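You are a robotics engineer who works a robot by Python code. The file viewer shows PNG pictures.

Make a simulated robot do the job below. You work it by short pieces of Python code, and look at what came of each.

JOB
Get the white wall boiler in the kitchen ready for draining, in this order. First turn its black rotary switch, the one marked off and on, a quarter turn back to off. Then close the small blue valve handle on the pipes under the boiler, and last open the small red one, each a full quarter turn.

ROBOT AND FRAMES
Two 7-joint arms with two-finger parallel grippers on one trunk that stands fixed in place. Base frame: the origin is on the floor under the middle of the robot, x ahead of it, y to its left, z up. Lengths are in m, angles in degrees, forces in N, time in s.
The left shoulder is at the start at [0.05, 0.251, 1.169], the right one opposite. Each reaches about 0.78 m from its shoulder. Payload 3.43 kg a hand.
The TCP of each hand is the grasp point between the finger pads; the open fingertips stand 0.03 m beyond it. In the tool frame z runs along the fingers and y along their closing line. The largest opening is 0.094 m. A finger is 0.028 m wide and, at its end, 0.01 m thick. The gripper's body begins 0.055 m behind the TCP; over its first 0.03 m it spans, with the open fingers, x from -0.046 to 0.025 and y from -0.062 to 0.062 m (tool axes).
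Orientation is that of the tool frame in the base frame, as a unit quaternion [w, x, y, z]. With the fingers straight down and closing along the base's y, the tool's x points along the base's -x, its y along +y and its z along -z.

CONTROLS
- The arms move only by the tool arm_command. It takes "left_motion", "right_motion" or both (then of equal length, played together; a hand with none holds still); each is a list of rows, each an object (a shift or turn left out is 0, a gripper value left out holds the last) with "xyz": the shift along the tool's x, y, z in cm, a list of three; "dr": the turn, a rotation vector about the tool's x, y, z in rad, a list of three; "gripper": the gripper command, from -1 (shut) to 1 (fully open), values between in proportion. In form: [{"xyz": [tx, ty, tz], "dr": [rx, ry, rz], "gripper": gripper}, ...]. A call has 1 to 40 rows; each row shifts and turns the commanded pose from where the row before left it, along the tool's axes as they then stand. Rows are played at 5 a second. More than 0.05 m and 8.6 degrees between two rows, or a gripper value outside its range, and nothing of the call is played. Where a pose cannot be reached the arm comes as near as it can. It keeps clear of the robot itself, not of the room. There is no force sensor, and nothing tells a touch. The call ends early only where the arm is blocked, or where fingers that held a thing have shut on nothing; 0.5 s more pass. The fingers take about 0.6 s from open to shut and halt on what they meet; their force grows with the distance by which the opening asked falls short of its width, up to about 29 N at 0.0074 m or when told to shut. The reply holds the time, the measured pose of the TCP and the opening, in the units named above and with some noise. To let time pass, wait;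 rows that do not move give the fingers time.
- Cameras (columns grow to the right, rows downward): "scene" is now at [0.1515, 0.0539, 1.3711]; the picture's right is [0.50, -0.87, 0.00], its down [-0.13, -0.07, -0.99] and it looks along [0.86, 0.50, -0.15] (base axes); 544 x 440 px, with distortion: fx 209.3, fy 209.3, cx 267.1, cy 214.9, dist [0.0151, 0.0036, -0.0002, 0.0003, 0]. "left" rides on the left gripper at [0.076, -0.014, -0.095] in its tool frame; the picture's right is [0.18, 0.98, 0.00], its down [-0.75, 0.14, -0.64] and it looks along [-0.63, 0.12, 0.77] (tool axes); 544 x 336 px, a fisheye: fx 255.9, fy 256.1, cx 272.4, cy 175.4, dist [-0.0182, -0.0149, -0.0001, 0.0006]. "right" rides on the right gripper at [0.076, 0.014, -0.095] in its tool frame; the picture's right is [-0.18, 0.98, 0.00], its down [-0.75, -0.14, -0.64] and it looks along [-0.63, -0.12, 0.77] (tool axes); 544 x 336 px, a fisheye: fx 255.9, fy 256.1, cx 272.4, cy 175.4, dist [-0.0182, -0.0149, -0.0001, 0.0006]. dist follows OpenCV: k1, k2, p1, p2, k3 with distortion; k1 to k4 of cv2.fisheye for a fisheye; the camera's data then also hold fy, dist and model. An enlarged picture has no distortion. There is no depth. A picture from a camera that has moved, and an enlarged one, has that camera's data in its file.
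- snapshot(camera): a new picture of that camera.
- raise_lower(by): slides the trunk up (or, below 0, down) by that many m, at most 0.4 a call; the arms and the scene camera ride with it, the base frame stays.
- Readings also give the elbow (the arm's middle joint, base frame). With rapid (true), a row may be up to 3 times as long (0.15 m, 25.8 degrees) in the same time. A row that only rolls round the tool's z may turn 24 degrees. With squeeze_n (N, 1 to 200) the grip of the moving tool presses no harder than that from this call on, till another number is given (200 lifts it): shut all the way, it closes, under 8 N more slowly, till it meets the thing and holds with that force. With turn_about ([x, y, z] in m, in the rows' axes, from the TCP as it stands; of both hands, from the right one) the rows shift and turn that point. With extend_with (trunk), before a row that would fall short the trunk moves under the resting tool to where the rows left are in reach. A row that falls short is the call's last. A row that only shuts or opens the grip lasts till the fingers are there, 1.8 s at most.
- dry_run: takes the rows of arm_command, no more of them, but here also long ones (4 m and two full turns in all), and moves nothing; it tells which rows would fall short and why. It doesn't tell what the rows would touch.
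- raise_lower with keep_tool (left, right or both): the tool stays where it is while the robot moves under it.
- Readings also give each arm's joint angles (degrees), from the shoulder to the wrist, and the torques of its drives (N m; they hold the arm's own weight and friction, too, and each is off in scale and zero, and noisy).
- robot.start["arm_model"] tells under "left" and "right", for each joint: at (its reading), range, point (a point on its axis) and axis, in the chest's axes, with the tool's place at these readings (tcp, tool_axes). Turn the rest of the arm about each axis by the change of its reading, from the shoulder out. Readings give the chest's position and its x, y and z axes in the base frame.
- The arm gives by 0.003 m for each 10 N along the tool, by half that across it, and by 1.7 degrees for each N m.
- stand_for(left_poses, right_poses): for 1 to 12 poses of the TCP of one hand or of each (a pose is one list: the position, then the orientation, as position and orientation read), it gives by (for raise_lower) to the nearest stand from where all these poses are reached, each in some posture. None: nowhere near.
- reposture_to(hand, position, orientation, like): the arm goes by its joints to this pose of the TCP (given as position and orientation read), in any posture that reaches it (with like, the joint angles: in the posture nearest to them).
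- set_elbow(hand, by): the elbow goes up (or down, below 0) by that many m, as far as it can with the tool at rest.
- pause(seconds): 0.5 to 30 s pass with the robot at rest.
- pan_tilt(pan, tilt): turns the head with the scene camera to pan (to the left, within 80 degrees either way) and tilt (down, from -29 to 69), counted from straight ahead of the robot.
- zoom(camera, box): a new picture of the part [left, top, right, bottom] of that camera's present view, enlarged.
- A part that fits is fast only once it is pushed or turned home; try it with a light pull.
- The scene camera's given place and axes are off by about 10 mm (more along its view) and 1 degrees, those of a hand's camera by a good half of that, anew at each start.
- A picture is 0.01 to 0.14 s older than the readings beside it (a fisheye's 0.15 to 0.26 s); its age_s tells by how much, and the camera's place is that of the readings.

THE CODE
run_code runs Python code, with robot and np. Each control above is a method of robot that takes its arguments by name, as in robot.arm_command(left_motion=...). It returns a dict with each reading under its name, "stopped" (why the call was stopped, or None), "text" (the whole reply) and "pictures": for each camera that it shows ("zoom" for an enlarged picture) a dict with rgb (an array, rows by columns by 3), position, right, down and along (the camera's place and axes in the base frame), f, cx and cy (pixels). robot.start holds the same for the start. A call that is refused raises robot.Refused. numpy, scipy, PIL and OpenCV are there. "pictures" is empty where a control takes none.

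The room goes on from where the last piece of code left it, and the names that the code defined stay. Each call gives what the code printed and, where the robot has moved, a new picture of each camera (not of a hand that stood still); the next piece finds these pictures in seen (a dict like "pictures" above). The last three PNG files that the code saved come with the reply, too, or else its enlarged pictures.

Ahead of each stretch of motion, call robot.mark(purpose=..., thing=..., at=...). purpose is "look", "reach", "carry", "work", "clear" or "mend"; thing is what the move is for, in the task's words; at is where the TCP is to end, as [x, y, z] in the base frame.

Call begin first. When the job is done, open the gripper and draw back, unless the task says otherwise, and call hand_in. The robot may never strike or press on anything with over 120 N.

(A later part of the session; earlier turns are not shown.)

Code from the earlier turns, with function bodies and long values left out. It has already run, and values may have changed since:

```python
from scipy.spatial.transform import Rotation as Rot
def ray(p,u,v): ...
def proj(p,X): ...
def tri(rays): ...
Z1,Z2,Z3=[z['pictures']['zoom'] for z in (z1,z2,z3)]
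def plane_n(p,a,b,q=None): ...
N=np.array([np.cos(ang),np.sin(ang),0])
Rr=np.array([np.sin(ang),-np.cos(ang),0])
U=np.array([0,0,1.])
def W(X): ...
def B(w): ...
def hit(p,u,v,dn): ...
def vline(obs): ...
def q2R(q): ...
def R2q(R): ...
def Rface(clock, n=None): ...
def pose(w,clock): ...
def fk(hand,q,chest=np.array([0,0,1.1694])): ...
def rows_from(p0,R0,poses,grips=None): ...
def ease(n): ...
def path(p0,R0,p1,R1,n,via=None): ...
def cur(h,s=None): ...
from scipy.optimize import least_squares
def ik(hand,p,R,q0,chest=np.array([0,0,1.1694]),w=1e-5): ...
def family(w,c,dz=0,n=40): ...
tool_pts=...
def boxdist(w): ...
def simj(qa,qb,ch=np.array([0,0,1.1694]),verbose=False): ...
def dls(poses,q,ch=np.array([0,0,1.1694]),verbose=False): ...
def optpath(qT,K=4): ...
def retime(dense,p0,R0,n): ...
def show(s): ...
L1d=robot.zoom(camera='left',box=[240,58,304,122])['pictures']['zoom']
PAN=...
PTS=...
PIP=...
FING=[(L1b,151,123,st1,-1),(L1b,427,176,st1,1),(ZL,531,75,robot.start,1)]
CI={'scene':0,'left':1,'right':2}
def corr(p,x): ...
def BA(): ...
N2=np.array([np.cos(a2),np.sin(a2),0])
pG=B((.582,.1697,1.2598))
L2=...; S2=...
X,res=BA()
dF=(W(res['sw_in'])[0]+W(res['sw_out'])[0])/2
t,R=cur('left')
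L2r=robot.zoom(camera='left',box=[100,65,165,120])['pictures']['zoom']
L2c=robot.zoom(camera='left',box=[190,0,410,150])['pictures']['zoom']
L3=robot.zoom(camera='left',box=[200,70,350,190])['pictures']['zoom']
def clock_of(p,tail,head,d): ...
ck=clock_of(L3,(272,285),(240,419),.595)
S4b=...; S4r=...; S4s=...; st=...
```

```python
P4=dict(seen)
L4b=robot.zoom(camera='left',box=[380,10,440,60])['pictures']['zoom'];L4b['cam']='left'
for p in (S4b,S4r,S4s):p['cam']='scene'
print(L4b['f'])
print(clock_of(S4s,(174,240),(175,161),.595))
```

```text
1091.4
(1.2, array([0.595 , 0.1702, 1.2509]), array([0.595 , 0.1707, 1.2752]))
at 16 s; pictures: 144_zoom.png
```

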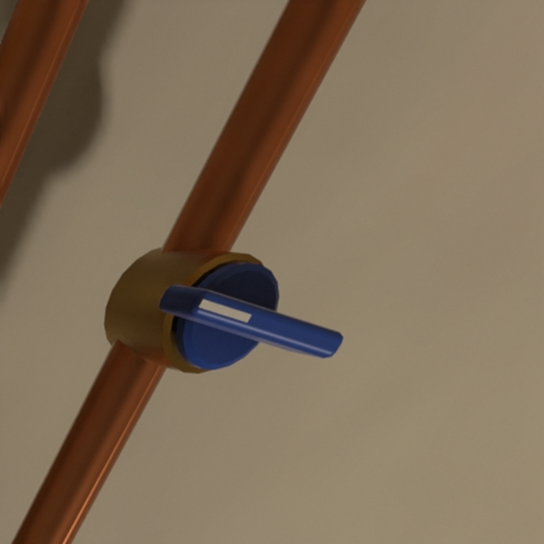

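```python
PTS['b_in']=[(Z2,260,256),(S4b,261,249.5),(L4b,249.5,317.5)]
PTS['b_out']=[(Z2,301,252.5),(S4b,312.5,245.5),(L4b,201.5,303)]
PTS['r_out'].append((L2r,347,357.5));PTS['r_in'].append((L2r,284.5,347))
PAN['led'].append((L2c,232,10));PAN['dLR'].append((L2c,320,218));PAN['dUR'].append((L2c,430,246))
PAN['o'].append((S4s,145,142));PAN['n'].append((S4s,247,203));PAN['30'].append((S4s,376,99.5))
PTS['k_out'].append((S4s,406.5,118));PTS['k_in'].append((S4s,405,155))
PIP['p1']+=[(S4b,250,20),(S4b,276,430),(L4b,325,5),(L4b,42,540)];PIP['p2']+=[(S4b,481,20),(S4b,498,430)]
PIP['p3']+=[(S4r,33,20),(S4r,36,430)];PIP['p4']+=[(S4r,245,20),(L2r,5,197),(L2r,540,294)]
def skey(p): return (p['cam'],)+tuple(np.round(p['position'],4))
def corr(p,x,extra=None):
    c=np.array(x[6*CI[p['cam']]:6*CI[p['cam']]+6])
    if extra is None: extra=STN.get(skey(p),np.zeros(6))
    c=c+extra
    M=np.column_stack([p['right'],p['down'],p['along']])
    M2=M@Rot.from_rotvec(c[3:]).as_matrix();q={k:v for k,v in p.items() if k!='rgb'}
    q.update(position=p['position']+M@c[:3],right=M2[:,0],down=M2[:,1],along=M2[:,2]);return q
STN={}
def BA(only=None):
    names=list(PAN)+list(PTS);OB={**PAN,**PTS}
    sk=sorted({skey(o[0]) for v in list(OB.values())+list(PIP.values()) for o in v});o0=23+3*len(names)
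    x0=np.r_[np.zeros(18),0,.612,.012,0.001,.845,np.concatenate([tri([ray(*o) for o in OB[k]])[0] for k in names]),np.zeros(6*len(sk)),[-.02,.05,.193,.267]]
    def f(x):
        r=list(x[:6]/np.r_[.006,.006,.01,.011,.011,.011])+list(x[6:18]/np.tile(np.r_[.0035,.0035,.005,.006,.006,.006],2))
        r+=list(x[o0:-4]/np.tile(np.r_[.0006,.0006,.0006,.0015,.0015,.0015],len(sk)))
        n=N*np.cos(x[18])-Rr*np.sin(x[18]);rr=np.cross(n,U);C={}
        def cc(p):
            if id(p) not in C:
                j=o0+6*sk.index(skey(p));C[id(p)]=corr(p,x,x[j:j+6])
            return C[id(p)]
        for i,k in enumerate(names):
            Xp=x[23+3*i:26+3*i]
            for p,u,v in OB[k]: r+=list((proj(cc(p),Xp)-[u,v])/np.hypot(1.0,p['f']*.001))
            if k in PAN:r.append((Xp@n-x[19]+(.001 if k=='led' else 0))/.0007)
        for j,k in enumerate(PIP):
            Xp=n*x[22]+rr*x[-4+j]
            for p,u,v in PIP[k]:
                o,d=ray(cc(p),u,v);m=np.cross(Xp-o,U);m/=np.linalg.norm(m);r.append(m@d/.002)
        for p,u,v,s,sg in FING:
            t,R=cur('left',s);r+=list((proj(corr(p,x,np.zeros(6)),t+R@[x[20],sg*(s['left_gripper_width']/2+x[21]),.03])-[u,v])/(p['f']*.006))
        r+=[(x[20]-.011)/.003,(x[21]-.001)/.001]
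        return np.array(r)
    s=least_squares(f,x0,x_scale=.01,max_nfev=12);x=s.x;cov=np.linalg.inv(s.jac.T@s.jac)
    for i,k in enumerate(sk):STN[k]=x[o0+6*i:o0+6*i+6]
    print('cost',s.cost,len(s.fun),len(x));print(np.round(x[:12].reshape(2,6),4));print('yaw',44.3+np.degrees(x[18]),np.degrees(np.sqrt(cov[18,18])),np.round(x[19:23],4),np.round(x[-4:],4))
    T=np.array([N,Rr,U]);res={}
    for i,k in enumerate(names):
        sl=slice(23+3*i,26+3*i);res[k]=x[sl]
        if '_' in k:print(k,W(x[sl]),np.round(np.sqrt(np.diag(T@cov[sl,sl]@T.T)),4))
    return x,res
X,res=BA()
dB=(W(res['b_in'])[0]+W(res['b_out'])[0])/2
print('blue ends',W(hit(corr(S4b,X),159,255,dB)),W(hit(corr(S4b,X),317,245,dB)),W(hit(corr(L4b,X),338,345,dB)))
bo=W(res['b_out']);o,d=ray(corr(L4b,X),163,298);print('blade back',W(o+d*(bo[1]+.001-o@Rr)/(d@Rr)))
o,d=ray(corr(S4b,X),321,219);print('blade back',W(o+d*(bo[2]+.003-o[2])/d[2]))
print('disc',W(tri([ray(corr(L4b,X),231,316),ray(corr(S4b,X),246,231)])[0]))
```

```text
cost 23.67866210493195 213 123
[[-0.0021  0.0008  0.0128 -0.0058 -0.0159 -0.0013]
 [ 0.0009  0.0035  0.0006 -0.004   0.0036 -0.0072]]
yaw 45.33483715705792 0.5481750474541317 [0.6163 0.0139 0.0018 0.8381] [-0.0171  0.0529  0.1934  0.2633]
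sw_in [0.5944 0.172  1.2605] [0.0015 0.0014 0.0006]
sw_out [0.5944 0.1808 1.2606] [0.0015 0.0014 0.0006]
k_out [0.5943 0.2438 1.2871] [0.0017 0.0017 0.0008]
k_in [0.5942 0.2439 1.2756] [0.0017 0.0017 0.0007]
r_out [0.7884 0.2502 1.081 ] [0.0054 0.0025 0.0028]
r_in [0.7882 0.2502 1.0664] [0.0054 0.0025 0.0029]
b_in [ 0.7817 -0.025   1.0607] [0.0029 0.0017 0.0017]
b_out [ 0.7813 -0.0105  1.0609] [0.0029 0.0016 0.0016]
blue ends [ 0.7815 -0.053   1.0612] [ 0.7815 -0.0092  1.0608] [ 0.7815 -0.0521  1.0606]
blade back [ 0.7991 -0.0095  1.0614]
blade back [ 0.7975 -0.0096  1.0639]
disc [ 0.8015 -0.0318  1.0606]
at 16 s; pictures: none, as the robot has not moved
```

```python
blueF=B((.7815,-.031,1.0608))
pP=blueF-N2*.055
p0,R0=cur('left')
ps=path(p0,R0,pP,Rface(-90,N2),15,via=pP-N2*.12)
rows=rows_from(p0,R0,ps,[-0.25]+[None]*14)
print(max(np.degrees(np.linalg.norm(r['dr'])) for r in rows),max(np.linalg.norm(r['xyz']) for r in rows))
tp=np.vstack([tool_pts,[[-.075,y,z] for y in(-.03,.03) for z in(-.06,-.12)]])
print(np.round([min(boxdist(W(p+R@x)) for x in tp) for p,R in ps],3))
pg=blueF-N2*.017;redF=B((.787,.2502,1.0608))
ex=[(pg,Rface(-90,N2)),(pg,Rface(-183,N2)),(pP,Rface(-180,N2)),(redF-N2*.06,Rface(-180,N2)),(redF-N2*.016,Rface(-180,N2)),(redF-N2*.016,Rface(-87,N2))]
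t=robot.dry_run(left_motion=rows_from(p0,R0,ps+ex))['text'];print(t)
if 'every row' in t:
    robot.mark(purpose='reach',thing='small blue valve handle',at=[float(v) for v in pP])
    st=robot.arm_command(left_motion=rows);show(st);st5=st
    u,v=proj(robot.snapshot(camera='left')['pictures']['left'],blueF)
    L5=robot.zoom(camera='left',box=[int(u-60),int(v-60),int(u+60),int(v+50)])['pictures']['zoom'];L5['cam']='left'
    S5=robot.zoom(camera='scene',box=[150,220,220,280])['pictures']['zoom'];S5['cam']='scene'
    S5r=robot.zoom(camera='scene',box=[250,220,300,262])['pictures']['zoom'];S5r['cam']='scene'
```

```text
7.632386281079488 2.7385469935670232
[0.052 0.051 0.051 0.053 0.056 0.06  0.059 0.053 0.051 0.055 0.061 0.066
 0.07  0.074 0.077]
every row is in reach
stopped None t 18.9 W [ 0.7257 -0.0285  1.0594] z [ 0.9998 -0.0185 -0.0032] clock -90.0 grip 0.0352
[24.8, 42.1, 3.6, 115.6, -17.5, -73.0, -47.3] [11.33, 8.77, 2.5, 4.17, -0.62, 0.61, -0.08] [-0.0002, 0.0005, 1.0576] [-0.272, 0.159]
at 19 s; pictures: scene, left, 148_zoom.png, 149_zoom.png, 150_zoom.png
```

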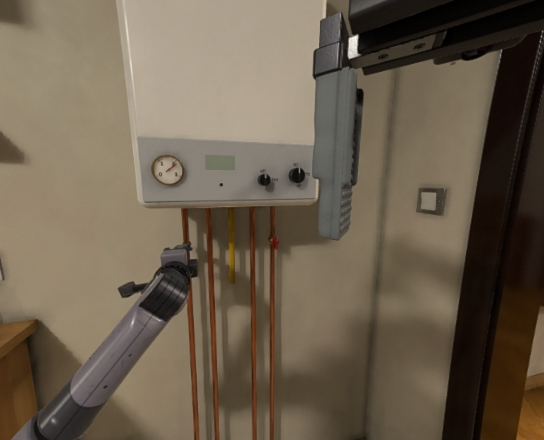

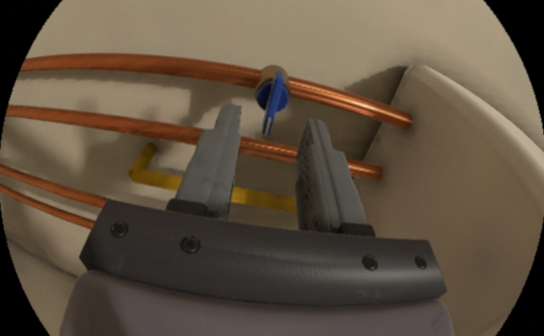

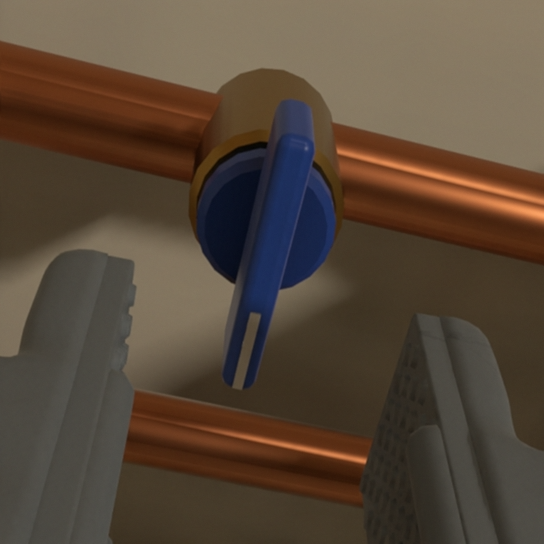

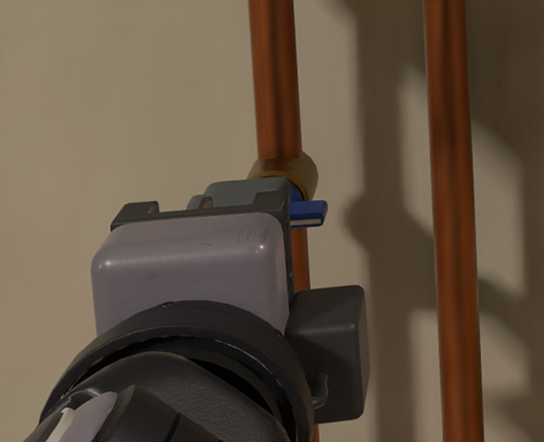

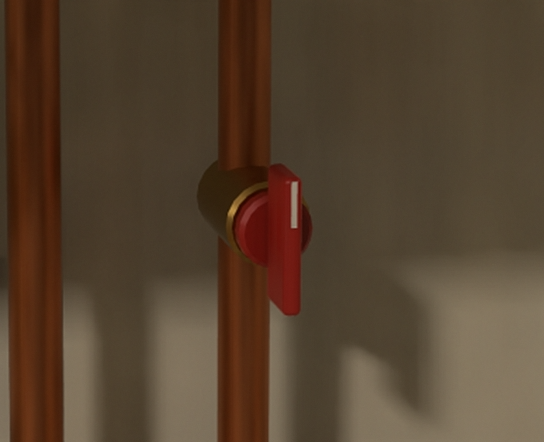

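```python
print('pred',[np.round(proj(corr(L5,X),res[k]),1) for k in ('b_in','b_out')])
PTS['b_in'].append((L5,255,314));PTS['b_out'].append((L5,237.5,388))
PTS['r_in'].append((S5r,294.5,228));PTS['r_out'].append((S5r,295,182.5))
PIP['p1']+=[(L5,5,90),(L5,540,218)];PIP['p2']+=[(L5,140,428),(L5,360,470)]
X,res=BA()
dB=(W(res['b_in'])[0]+W(res['b_out'])[0])/2
print('blue ends',W(hit(corr(L5,X),297,142,dB)),W(hit(corr(L5,X),237.5,389,dB)),W(hit(corr(S4b,X),159,255,dB)),W(hit(corr(S4b,X),317,245,dB)))
print('disc',W(tri([ray(corr(L4b,X),231,316),ray(corr(S4b,X),246,231),ray(corr(L5,X),266,224)])[0]))
```

```text
pred [array([258.3, 321.1]), array([242.6, 399.6])]
cost 39.23749568542335 237 135
[[-0.0025  0.0008  0.0121 -0.0056 -0.0149 -0.0026]
 [ 0.0007  0.0041  0.0009 -0.0014  0.0055 -0.0128]]
yaw 45.17170040547755 0.5178098326037818 [0.6174 0.0137 0.0018 0.8403] [-0.0194  0.051   0.1918  0.2622]
sw_in [0.5946 0.1723 1.2606] [0.0015 0.0012 0.0006]
sw_out [0.5946 0.181  1.2607] [0.0015 0.0012 0.0006]
k_out [0.5945 0.244  1.2875] [0.0017 0.0015 0.0007]
k_in [0.5944 0.2441 1.2759] [0.0017 0.0016 0.0007]
r_out [0.7882 0.2508 1.0811] [0.0045 0.0021 0.0022]
r_in [0.787  0.2505 1.067 ] [0.0044 0.002  0.0023]
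b_in [ 0.7835 -0.0249  1.0597] [0.0014 0.0009 0.0007]
b_out [ 0.7839 -0.0106  1.0597] [0.0013 0.0008 0.0007]
blue ends [ 0.7837 -0.0527  1.0605] [ 0.7837 -0.0106  1.0596] [ 0.7837 -0.0531  1.0601] [ 0.7837 -0.0092  1.0597]
disc [ 0.8036 -0.0319  1.0597]
at 19 s; pictures: none, as the robot has not moved
```

```python
blueF=B((.7837,-.0315,1.060));pg=blueF-N2*.017
p0,R0=cur('left')
ps=path(p0,R0,pg,Rface(-90,N2),3,via=pg-N2*.02)
rows=rows_from(p0,R0,ps)+[{'gripper':-1}]
robot.mark(purpose='reach',thing='small blue valve handle',at=[float(v) for v in pg])
st=robot.arm_command(left_motion=rows,squeeze_n=25);show(st);print([l for l in st['text'].split('\n') if 'allow' in l]);st6=st
L6=robot.zoom(camera='left',box=[200,70,350,190])['pictures']['zoom'];L6['cam']='left'
print('pred',[np.round(proj(corr(L6,X),res[k]),1) for k in ('b_in','b_out')],proj(corr(L6,X),B((.7837,-.0527,1.0605))))
```

```text
stopped None t 21.3 W [ 0.7678 -0.0309  1.06  ] z [ 0.9999 -0.0096  0.0053] clock -90.3 grip 0.006
[28.7, 43.1, 2.8, 106.1, -16.1, -65.8, -46.6] [13.24, 8.88, 2.51, 4.18, -0.71, 0.66, -0.08] [-0.0002, 0.0004, 1.0576] [-0.272, 0.159]
["left joints allow a turn about the tool's z of: [160.0, -200.0]"]
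pred [array([252.3, 363.7]), array([235.9, 428.6])] [295.38331898 206.08086715]
at 21 s; pictures: scene, left, 153_zoom.png
```

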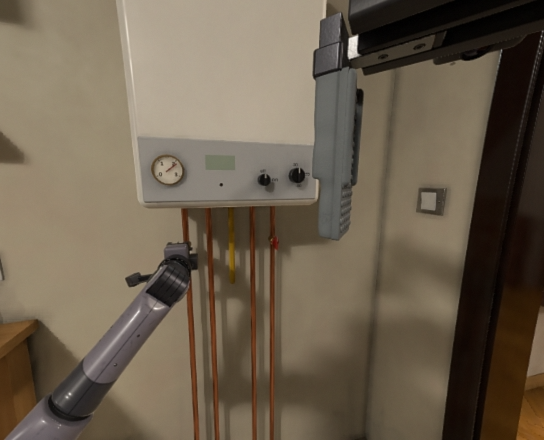

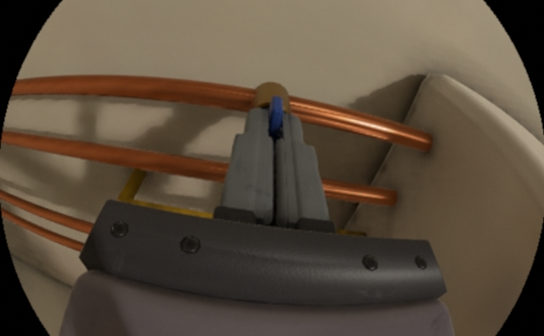

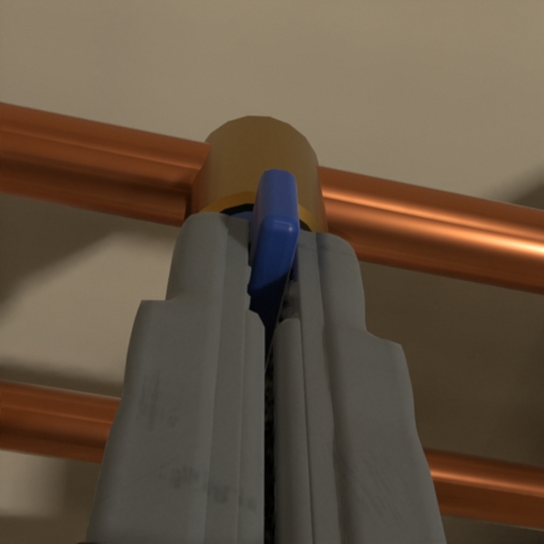

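```python
t6,R6=cur('left')
print('cam in tool',R6.T@(L6['position']-t6),R6.T@L6['along'],' prev',cur('left',st5)[1].T@(L5['position']-cur('left',st5)[0]),cur('left',st5)[1].T@L5['along'])
print(STN[skey(L5)])
for a,b in (((297,142),(279,225)),((293,101),(278,171)),((272,69),(265,117))):
    Xp,e=tri([ray(corr(L5,X),*a),ray(corr(L6,X),*b)]);print(W(Xp),e)
h=hit(corr(L6,X),279,225,.7837);print(W(h),R6.T@(h-t6))
print([proj(corr(L6,X),t6+R6@[.0137,s*.0048,.03]) for s in(-1,1)])
```

```text
cam in tool [ 0.07527892 -0.01518046 -0.09581387] [-0.63077086  0.11658491  0.76712722]  prev [ 0.0775234  -0.01451631 -0.09450629] [-0.63318045  0.12036069  0.76465327]
[-2.53386218e-04  5.18786157e-05  7.34897024e-06  1.18041458e-04
  4.27022449e-04 -1.94295124e-03]
[ 0.7644 -0.0584  1.0577] [0.0011362314233774224, 0.0011362314233774517]
[ 0.7793 -0.0591  1.0575] [0.0009551757341602018, 0.0009551757341601557]
[ 0.8169 -0.0533  1.0564] [0.00034788120756283137, 0.0003478812075627115]
[ 0.7837 -0.0494  1.0588] [ 0.0183     -0.00115646  0.01606006]
[array([250.0541269 , 207.99908593]), array([308.10265449, 219.08276444])]
at 21 s; pictures: none, as the robot has not moved
```

```python
robot.mark(purpose='work',thing='small blue valve handle: close a quarter turn',at=[float(v) for v in pg])
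st=robot.arm_command(left_motion=[{'dr':[0,0,float(np.radians(-a))]} for a in (6,9)],turn_about=[-.001,0,0]);show(st)
if st['stopped'] is None and st['left_gripper_width']<0.0078 and abs(st['left_joint torques'][6])<0.6:
    st=robot.arm_command(left_motion=[{'dr':[0,0,float(np.radians(-a))]} for a in (12,16,16,16,11,6)],turn_about=[-.001,0,0]);show(st)
L7=robot.zoom(camera='left',box=[200,70,350,190])['pictures']['zoom'];L7['cam']='left'
S7=robot.zoom(camera='scene',box=[130,140,260,280])['pictures']['zoom']
```

```text
stopped None t 22.1 W [ 0.7677 -0.0309  1.0597] z [ 1.     -0.0084  0.0012] clock -105.4 grip 0.006
[29.4, 37.4, 6.9, 106.1, -17.7, -64.2, -37.8] [13.88, 7.93, 2.53, 4.76, -0.61, 0.72, 0.02] [-0.0001, 0.0004, 1.0575] [-0.272, 0.159]
stopped None t 23.7 W [ 0.7671 -0.0297  1.0578] z [ 0.9999 -0.0131  0.0059] clock 179.3 grip 0.0064
[38.3, 9.2, 26.6, 106.0, -22.9, -53.1, 4.8] [15.63, 5.58, -0.19, 5.72, 0.68, 1.07, 1.23] [-0.0001, 0.0003, 1.0575] [-0.272, 0.159]
at 24 s; pictures: scene, left, 157_zoom.png, 158_zoom.png
```

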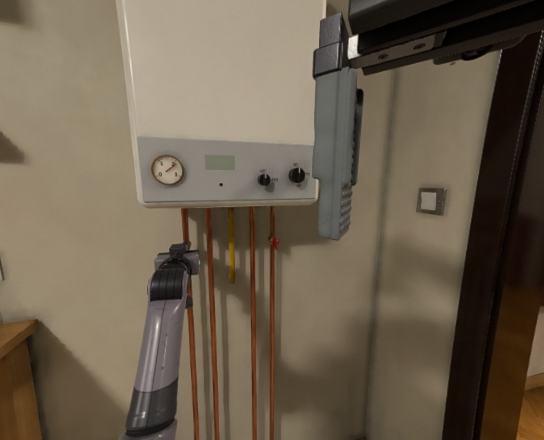

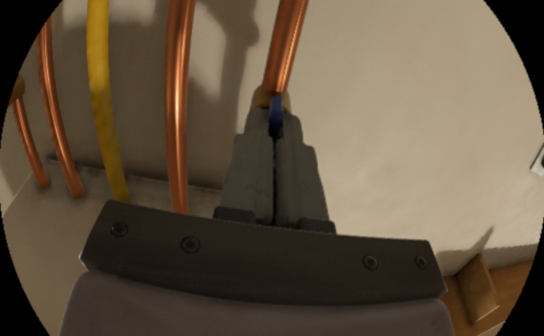

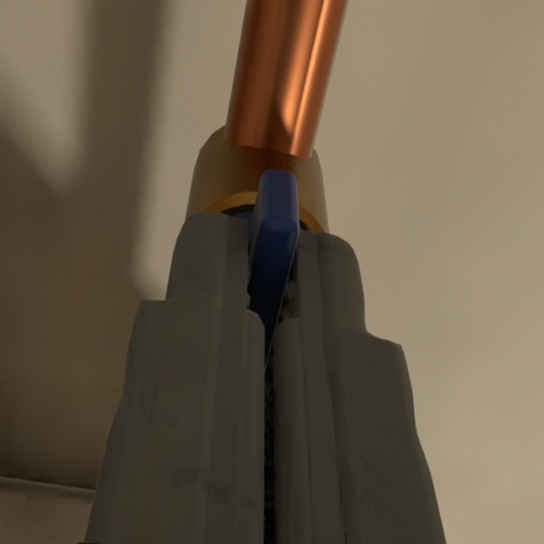

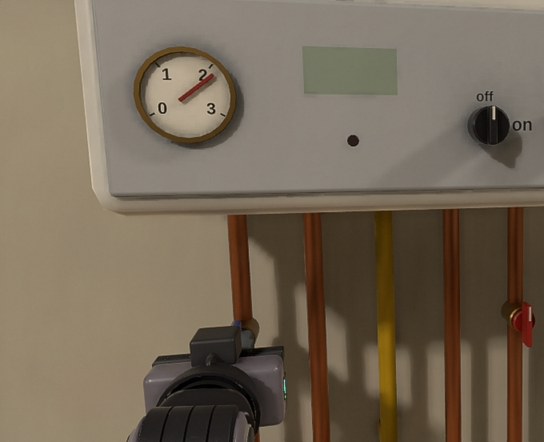

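```python
redF=B((.788,.2505,1.060));pP=redF-N2*.052
p0,R0=cur('left');Rd=Rface(-179.5,N2)
pa=p0-N2*.025
ps=[(p0,R0),(p0-N2*.009,R0),(pa,Rd)]
c1,c2=pa-N2*.045,pP-N2*.04
tt=np.linspace(0,1,400)[1:,None]
cv=(1-tt)**3*pa+3*tt*(1-tt)**2*c1+3*tt*tt*(1-tt)*c2+tt**3*pP
ps+=retime([(p,Rd) for p in cv],pa,Rd,11)
rows=rows_from(p0,R0,ps);rows[0]={'gripper':-0.25}
for p,R in ps:print(W(p),end=' ')
ex=[(redF-N2*.016,Rface(-180,N2))]+[(redF-N2*.016,Rface(-180+13*i,N2)) for i in range(1,8)]
t=robot.dry_run(left_motion=rows_from(p0,R0,ps+ex))['text'];print(t)
if 'every row' in t:
    robot.mark(purpose='clear',thing='small blue valve handle',at=[float(v) for v in p0])
    st=robot.arm_command(left_motion=rows[:1]);show(st)
    if st['left_gripper_width']>0.025:
        robot.mark(purpose='reach',thing='small red valve handle',at=[float(v) for v in pP])
        st=robot.arm_command(left_motion=rows[1:]);show(st);st8=st
        u,v=proj(robot.snapshot(camera='left')['pictures']['left'],redF)
        L8=robot.zoom(camera='left',box=[int(u-60),int(v-60),int(u+60),int(v+50)])['pictures']['zoom'];L8['cam']='left'
        S8=robot.zoom(camera='scene',box=[160,225,215,270])['pictures']['zoom'];S8['cam']='scene'
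```

```text
[ 0.7671 -0.0297  1.0578] [ 0.7581 -0.0295  1.0578] [ 0.7421 -0.0293  1.0578] [ 0.7324 -0.0243  1.0578] [ 0.722  -0.0049  1.058 ] [0.7141 0.0276 1.0582] [0.7098 0.0604 1.0585] [0.7076 0.0942 1.0588] [0.7072 0.1268 1.059 ] [0.7083 0.1606 1.0593] [0.7115 0.1935 1.0595] [0.718  0.2262 1.0598] [0.7269 0.246  1.06  ] [0.736  0.2513 1.06  ] every row is in reach
stopped None t 24.4 W [ 0.767  -0.0297  1.058 ] z [ 1.0e+00 -9.1e-03 -6.0e-04] clock 178.0 grip 0.0352
[38.7, 8.8, 26.9, 106.0, -22.9, -53.4, 5.5] [15.51, 4.27, -0.78, 4.93, -0.09, 0.89, 0.04] [-0.0002, 0.0004, 1.0576] [-0.272, 0.159]
stopped None t 27.4 W [0.7338 0.2506 1.0694] z [ 0.9999 -0.0135 -0.005 ] clock 178.9 grip 0.0352
[60.1, -8.8, 3.3, 63.6, -70.6, -55.0, 48.3] [20.67, -0.21, -0.83, 6.64, -0.6, 0.74, -0.12] [-0.0002, 0.0004, 1.0573] [-0.272, 0.159]
at 27 s; pictures: scene, left, 164_zoom.png, 165_zoom.png
```

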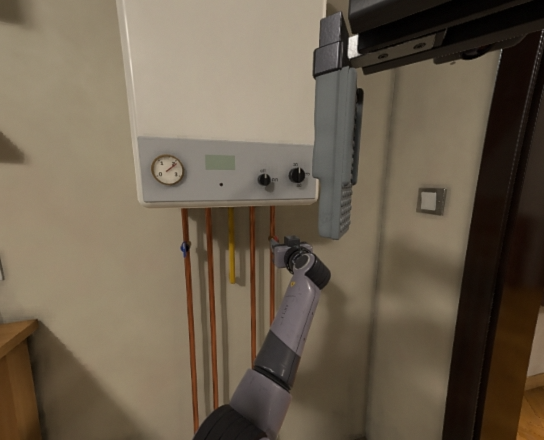

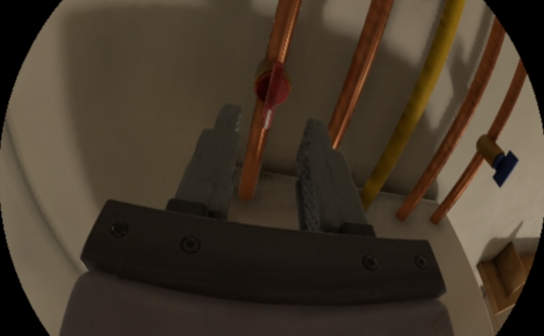

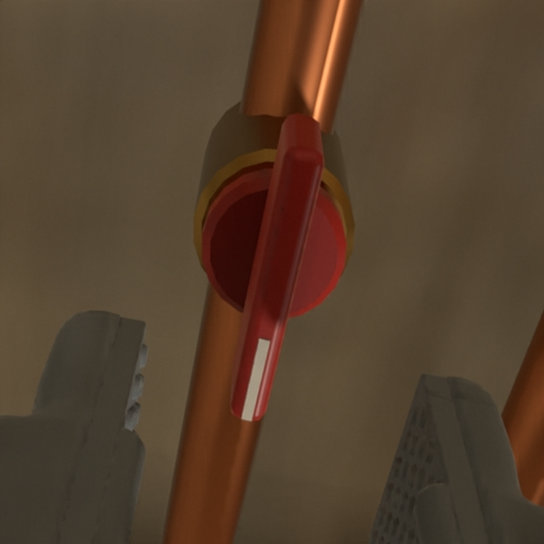

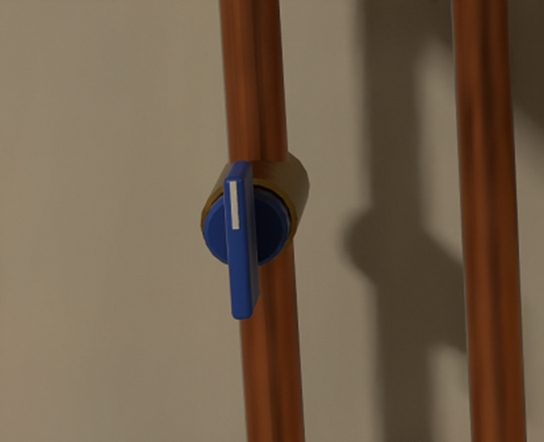

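```python
print('blue clock',clock_of(S8,(240.5,318),(233,181),.7837))
print('pred',[np.round(proj(corr(L8,X),res[k]),1) for k in ('r_in','r_out')])
PTS['r_in'].append((L8,265,340));PTS['r_out'].append((L8,246.5,419))
PIP['p4']+=[(L8,311,5),(L8,199,540)]
X,res=BA()
dR=(W(res['r_in'])[0]+W(res['r_out'])[0])/2
for d in (dR-.003,dR,dR+.003):print('red ends',W(hit(corr(L8,X),304,157,d)),W(hit(corr(L8,X),246.5,420,d)))
t8,R8=cur('left');print('cam in tool',R8.T@(L8['position']-t8),R8.T@L8['along'])
```

```text
blue clock (0.4, array([ 0.7837, -0.0317,  1.0392]), array([ 0.7837, -0.0314,  1.0813]))
pred [array([258.7, 333.2]), array([239.4, 407.3])]
cost 39.70934163140475 249 141
[[-0.0023  0.001   0.0126 -0.0055 -0.0156 -0.0025]
 [ 0.0007  0.0041  0.0008 -0.0011  0.0052 -0.0121]]
yaw 45.10551784486022 0.40974487819042327 [0.6173 0.0138 0.0018 0.8402] [-0.0205  0.0498  0.1904  0.2607]
sw_in [0.5943 0.172  1.2604] [0.0014 0.0011 0.0005]
sw_out [0.5943 0.1808 1.2605] [0.0014 0.0011 0.0005]
k_out [0.5943 0.2437 1.2872] [0.0016 0.0014 0.0006]
k_in [0.5941 0.2437 1.2757] [0.0017 0.0014 0.0006]
r_out [0.7863 0.2497 1.0819] [0.0015 0.0006 0.0007]
r_in [0.786  0.2497 1.0674] [0.0016 0.0006 0.0007]
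b_in [ 0.7834 -0.0251  1.0597] [0.0013 0.0008 0.0006]
b_out [ 0.7839 -0.0108  1.0596] [0.0013 0.0008 0.0006]
red ends [0.7831 0.2503 1.0386] [0.7832 0.2499 1.0803]
red ends [0.7862 0.25   1.0395] [0.7862 0.2496 1.082 ]
red ends [0.7892 0.2497 1.0403] [0.7892 0.2493 1.0837]
cam in tool [ 0.07574203 -0.01283403 -0.09609367] [-0.63191446  0.11744859  0.76609584]
at 27 s; pictures: none, as the robot has not moved
```

```python
redF=B((.7865,.2498,1.0606));pg=redF-N2*.017
p0,R0=cur('left');p0=p0+B((-.0005,-.0005,0))
ps=path(p0,R0,pg,Rface(-180,N2),3,via=pg-N2*.018)
rows=rows_from(p0,R0,ps)+[{'gripper':-1}]
t=robot.dry_run(left_motion=rows+[{'dr':[0,0,float(np.radians(13))]}]*7+[{'xyz':[0,0,-8]}])['text'];print(t)
if 'every row' in t:
    robot.mark(purpose='reach',thing='small red valve handle',at=[float(v) for v in pg])
    st=robot.arm_command(left_motion=rows);show(st);print([l for l in st['text'].split('\n') if 'allow' in l])
    L9=robot.zoom(camera='left',box=[200,70,350,190])['pictures']['zoom'];L9['cam']='left'
```

```text
every row is in reach
stopped None t 29.7 W [0.7717 0.2505 1.0605] z [ 0.9999 -0.013   0.0013] clock 180.0 grip 0.006
[64.8, -4.7, 3.5, 52.1, -71.8, -51.0, 54.6] [22.1, 0.08, -0.62, 6.61, -0.79, 0.46, 0.05] [-0.0002, 0.0004, 1.0573] [-0.272, 0.159]
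["left joints allow a turn about the tool's z of: [240.0, -120.0]"]
at 30 s; pictures: scene, left, 169_zoom.png
```

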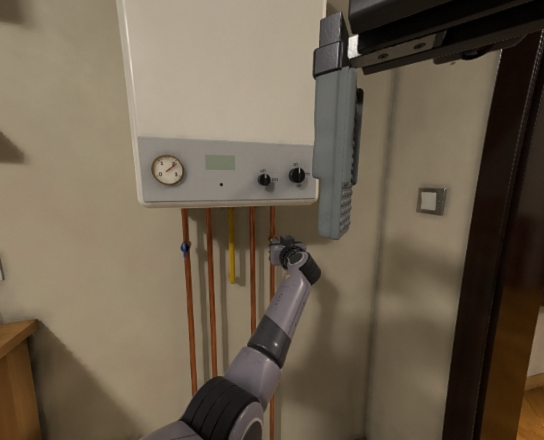

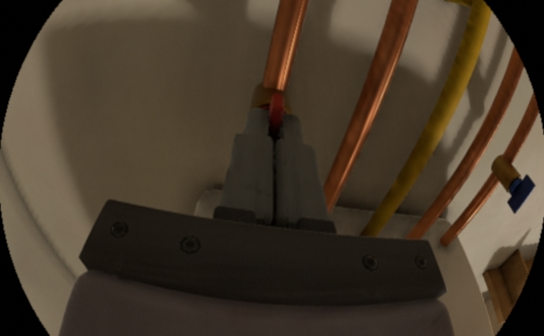

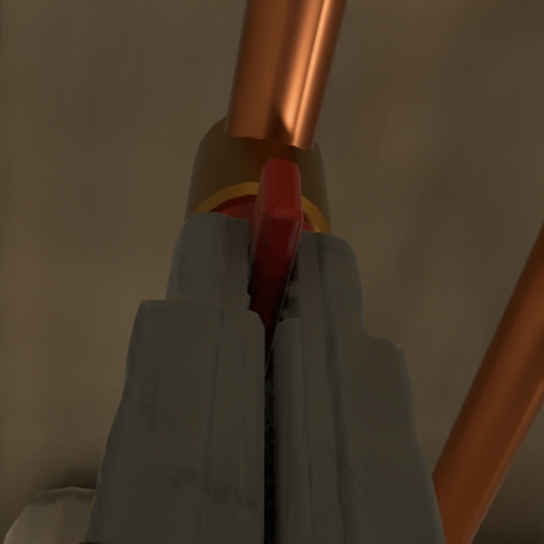

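```python
robot.mark(purpose='work',thing='small red valve handle: open a quarter turn',at=[float(v) for v in pg])
st=robot.arm_command(left_motion=[{'dr':[0,0,float(np.radians(a))]} for a in (5,7)]);show(st)
if st['stopped'] is None and st['left_gripper_width']<0.0078 and abs(st['left_joint torques'][6])<0.6:
    st=robot.arm_command(left_motion=[{'dr':[0,0,float(np.radians(a))]} for a in (12,17,17,16,11,6)]);show(st)
L10=robot.zoom(camera='left',box=[200,70,350,190])['pictures']['zoom']
S10=robot.zoom(camera='scene',box=[130,140,320,280])['pictures']['zoom']
```

```text
stopped None t 30.6 W [0.7718 0.2507 1.0605] z [ 9.999e-01 -1.350e-02 -2.000e-04] clock -168.0 grip 0.006
[64.8, -4.2, 2.3, 52.0, -70.8, -51.5, 42.8] [20.04, -0.12, -0.55, 5.69, -0.38, 0.22, -0.12] [-0.0003, 0.0004, 1.0574] [-0.272, 0.159]
stopped None t 32.1 W [0.7712 0.2505 1.06  ] z [ 9.999e-01 -1.220e-02 -5.000e-04] clock -89.9 grip 0.006
[64.9, 0.1, -6.6, 52.0, -63.2, -55.5, -33.1] [20.78, 2.1, 0.47, 6.4, -1.44, 0.03, -0.73] [-0.0, 0.0002, 1.0573] [-0.272, 0.159]
at 32 s; pictures: scene, left, 173_zoom.png, 174_zoom.png
```

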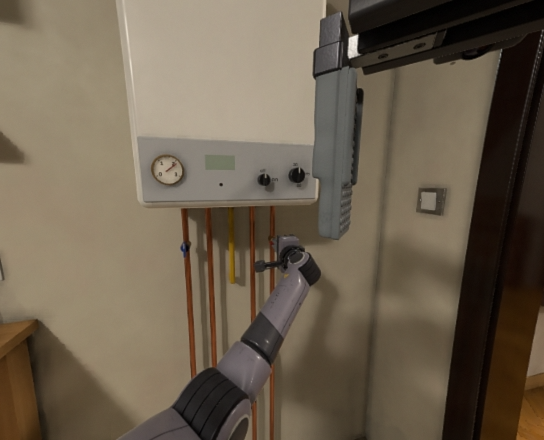

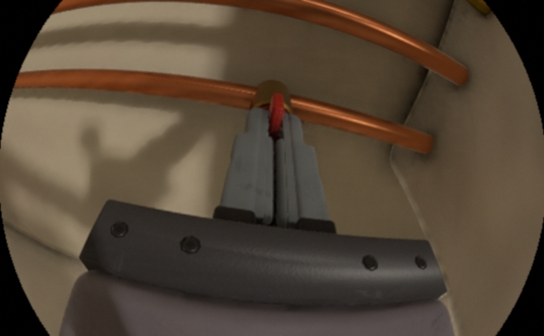

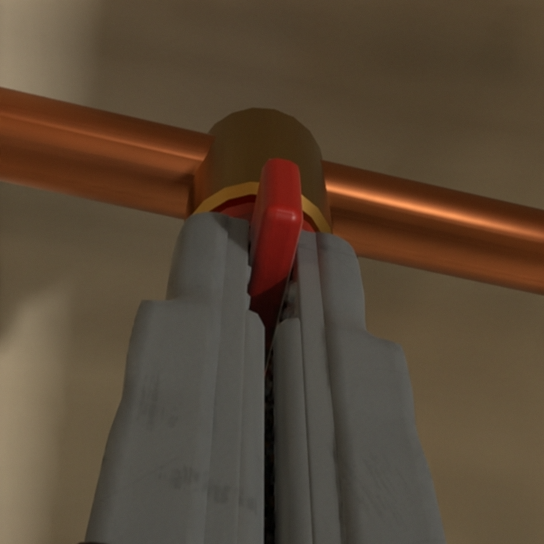

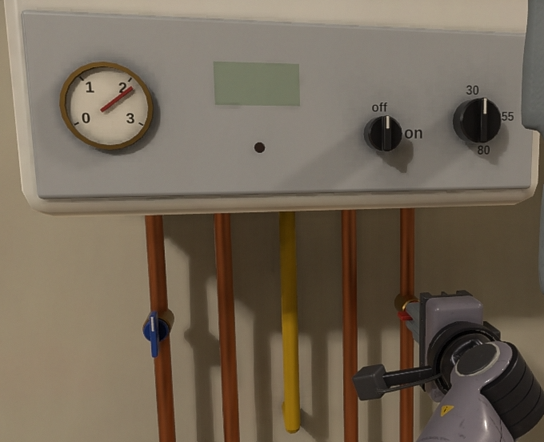

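```python
p0,R0=cur('left');pE=B((.59,.22,1.04))
ps=path(p0,R0,pE,R0,8,via=p0-N2*.10)
rows=[{'gripper':-0.2}]+rows_from(p0,R0,ps,[0.1,.4,.7,1,1,1,1,1])
t=robot.dry_run(left_motion=rows)['text'];print(t)
if 'every row' in t:
    robot.mark(purpose='clear',thing='small red valve handle',at=[float(v) for v in pE])
    st=robot.arm_command(left_motion=rows);show(st)
    u,v=proj(robot.snapshot(camera='left')['pictures']['left'],redF)
    L11=robot.zoom(camera='left',box=[int(u-40),max(0,int(v-40)),int(u+40),int(v+35)])['pictures']['zoom'];L11['cam']='left'
    S11=robot.zoom(camera='scene',box=[130,140,320,280])['pictures']['zoom'];S11['cam']='scene'
    S11r=robot.zoom(camera='scene',box=[250,220,300,262])['pictures']['zoom'];S11r['cam']='scene'
```

```text
every row is in reach
stopped None t 34.5 W [0.5903 0.2214 1.0402] z [ 1.0e+00 -9.6e-03  3.0e-04] clock -89.2 grip 0.0938
[38.6, -11.0, -15.1, 97.8, -69.1, -73.3, -51.4] [16.65, -3.14, -0.17, 4.37, -0.82, 0.73, -0.03] [-0.0002, 0.0004, 1.0576] [-0.272, 0.159]
at 35 s; pictures: scene, left, 179_zoom.png, 180_zoom.png, 181_zoom.png
```

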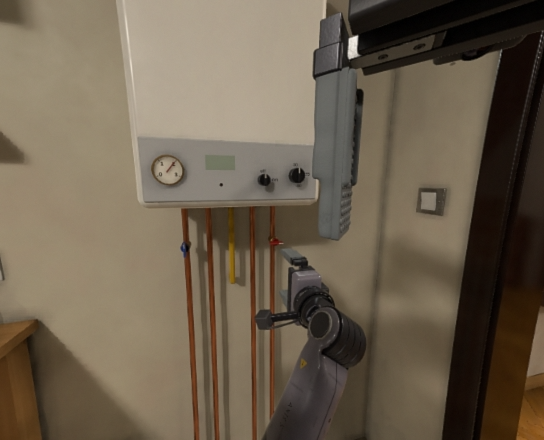

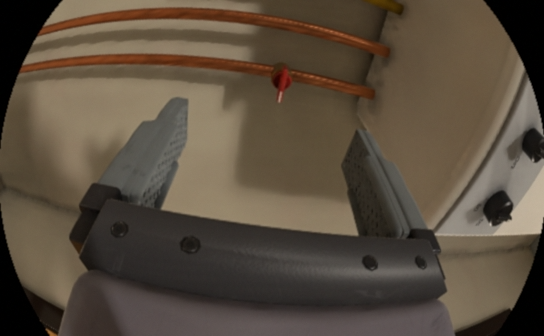

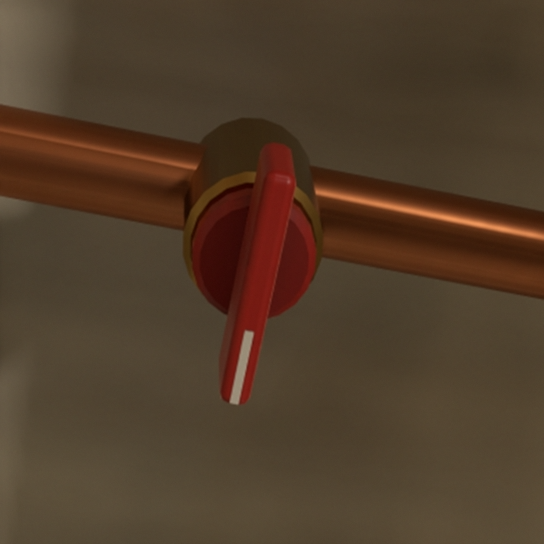

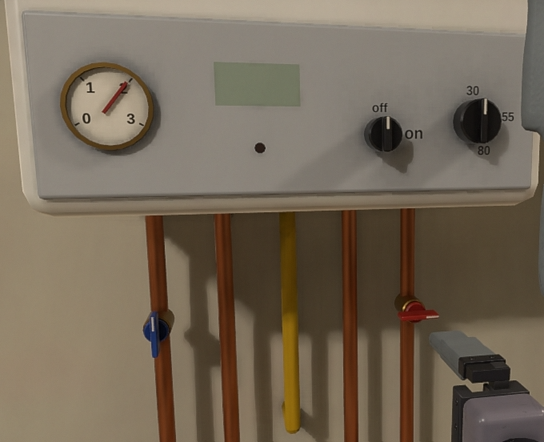

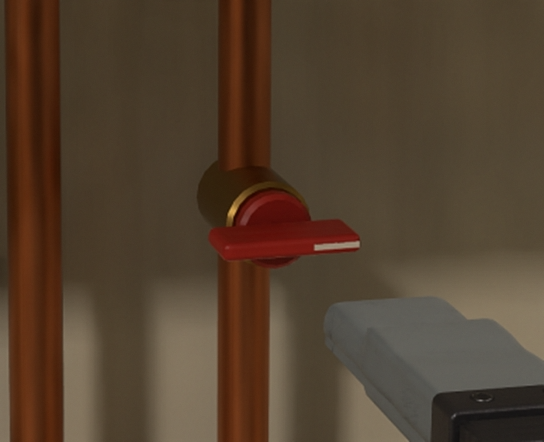

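```python
print('red',clock_of(L11,(279,178),(234,404),.7865)[0],clock_of(S11r,(223,253),(359,244),.7865)[0])
print('blue',clock_of(S11,(155.5,357),(153,317),.7837)[0],'switch',clock_of(S11,(387.5,151),(388,116),.5945)[0])
```

```text
red 89.3 90.1
blue 0.0 switch 0.9
at 35 s; pictures: none, as the robot has not moved
```

Request:
hand_in()

```text
Handed in.
```

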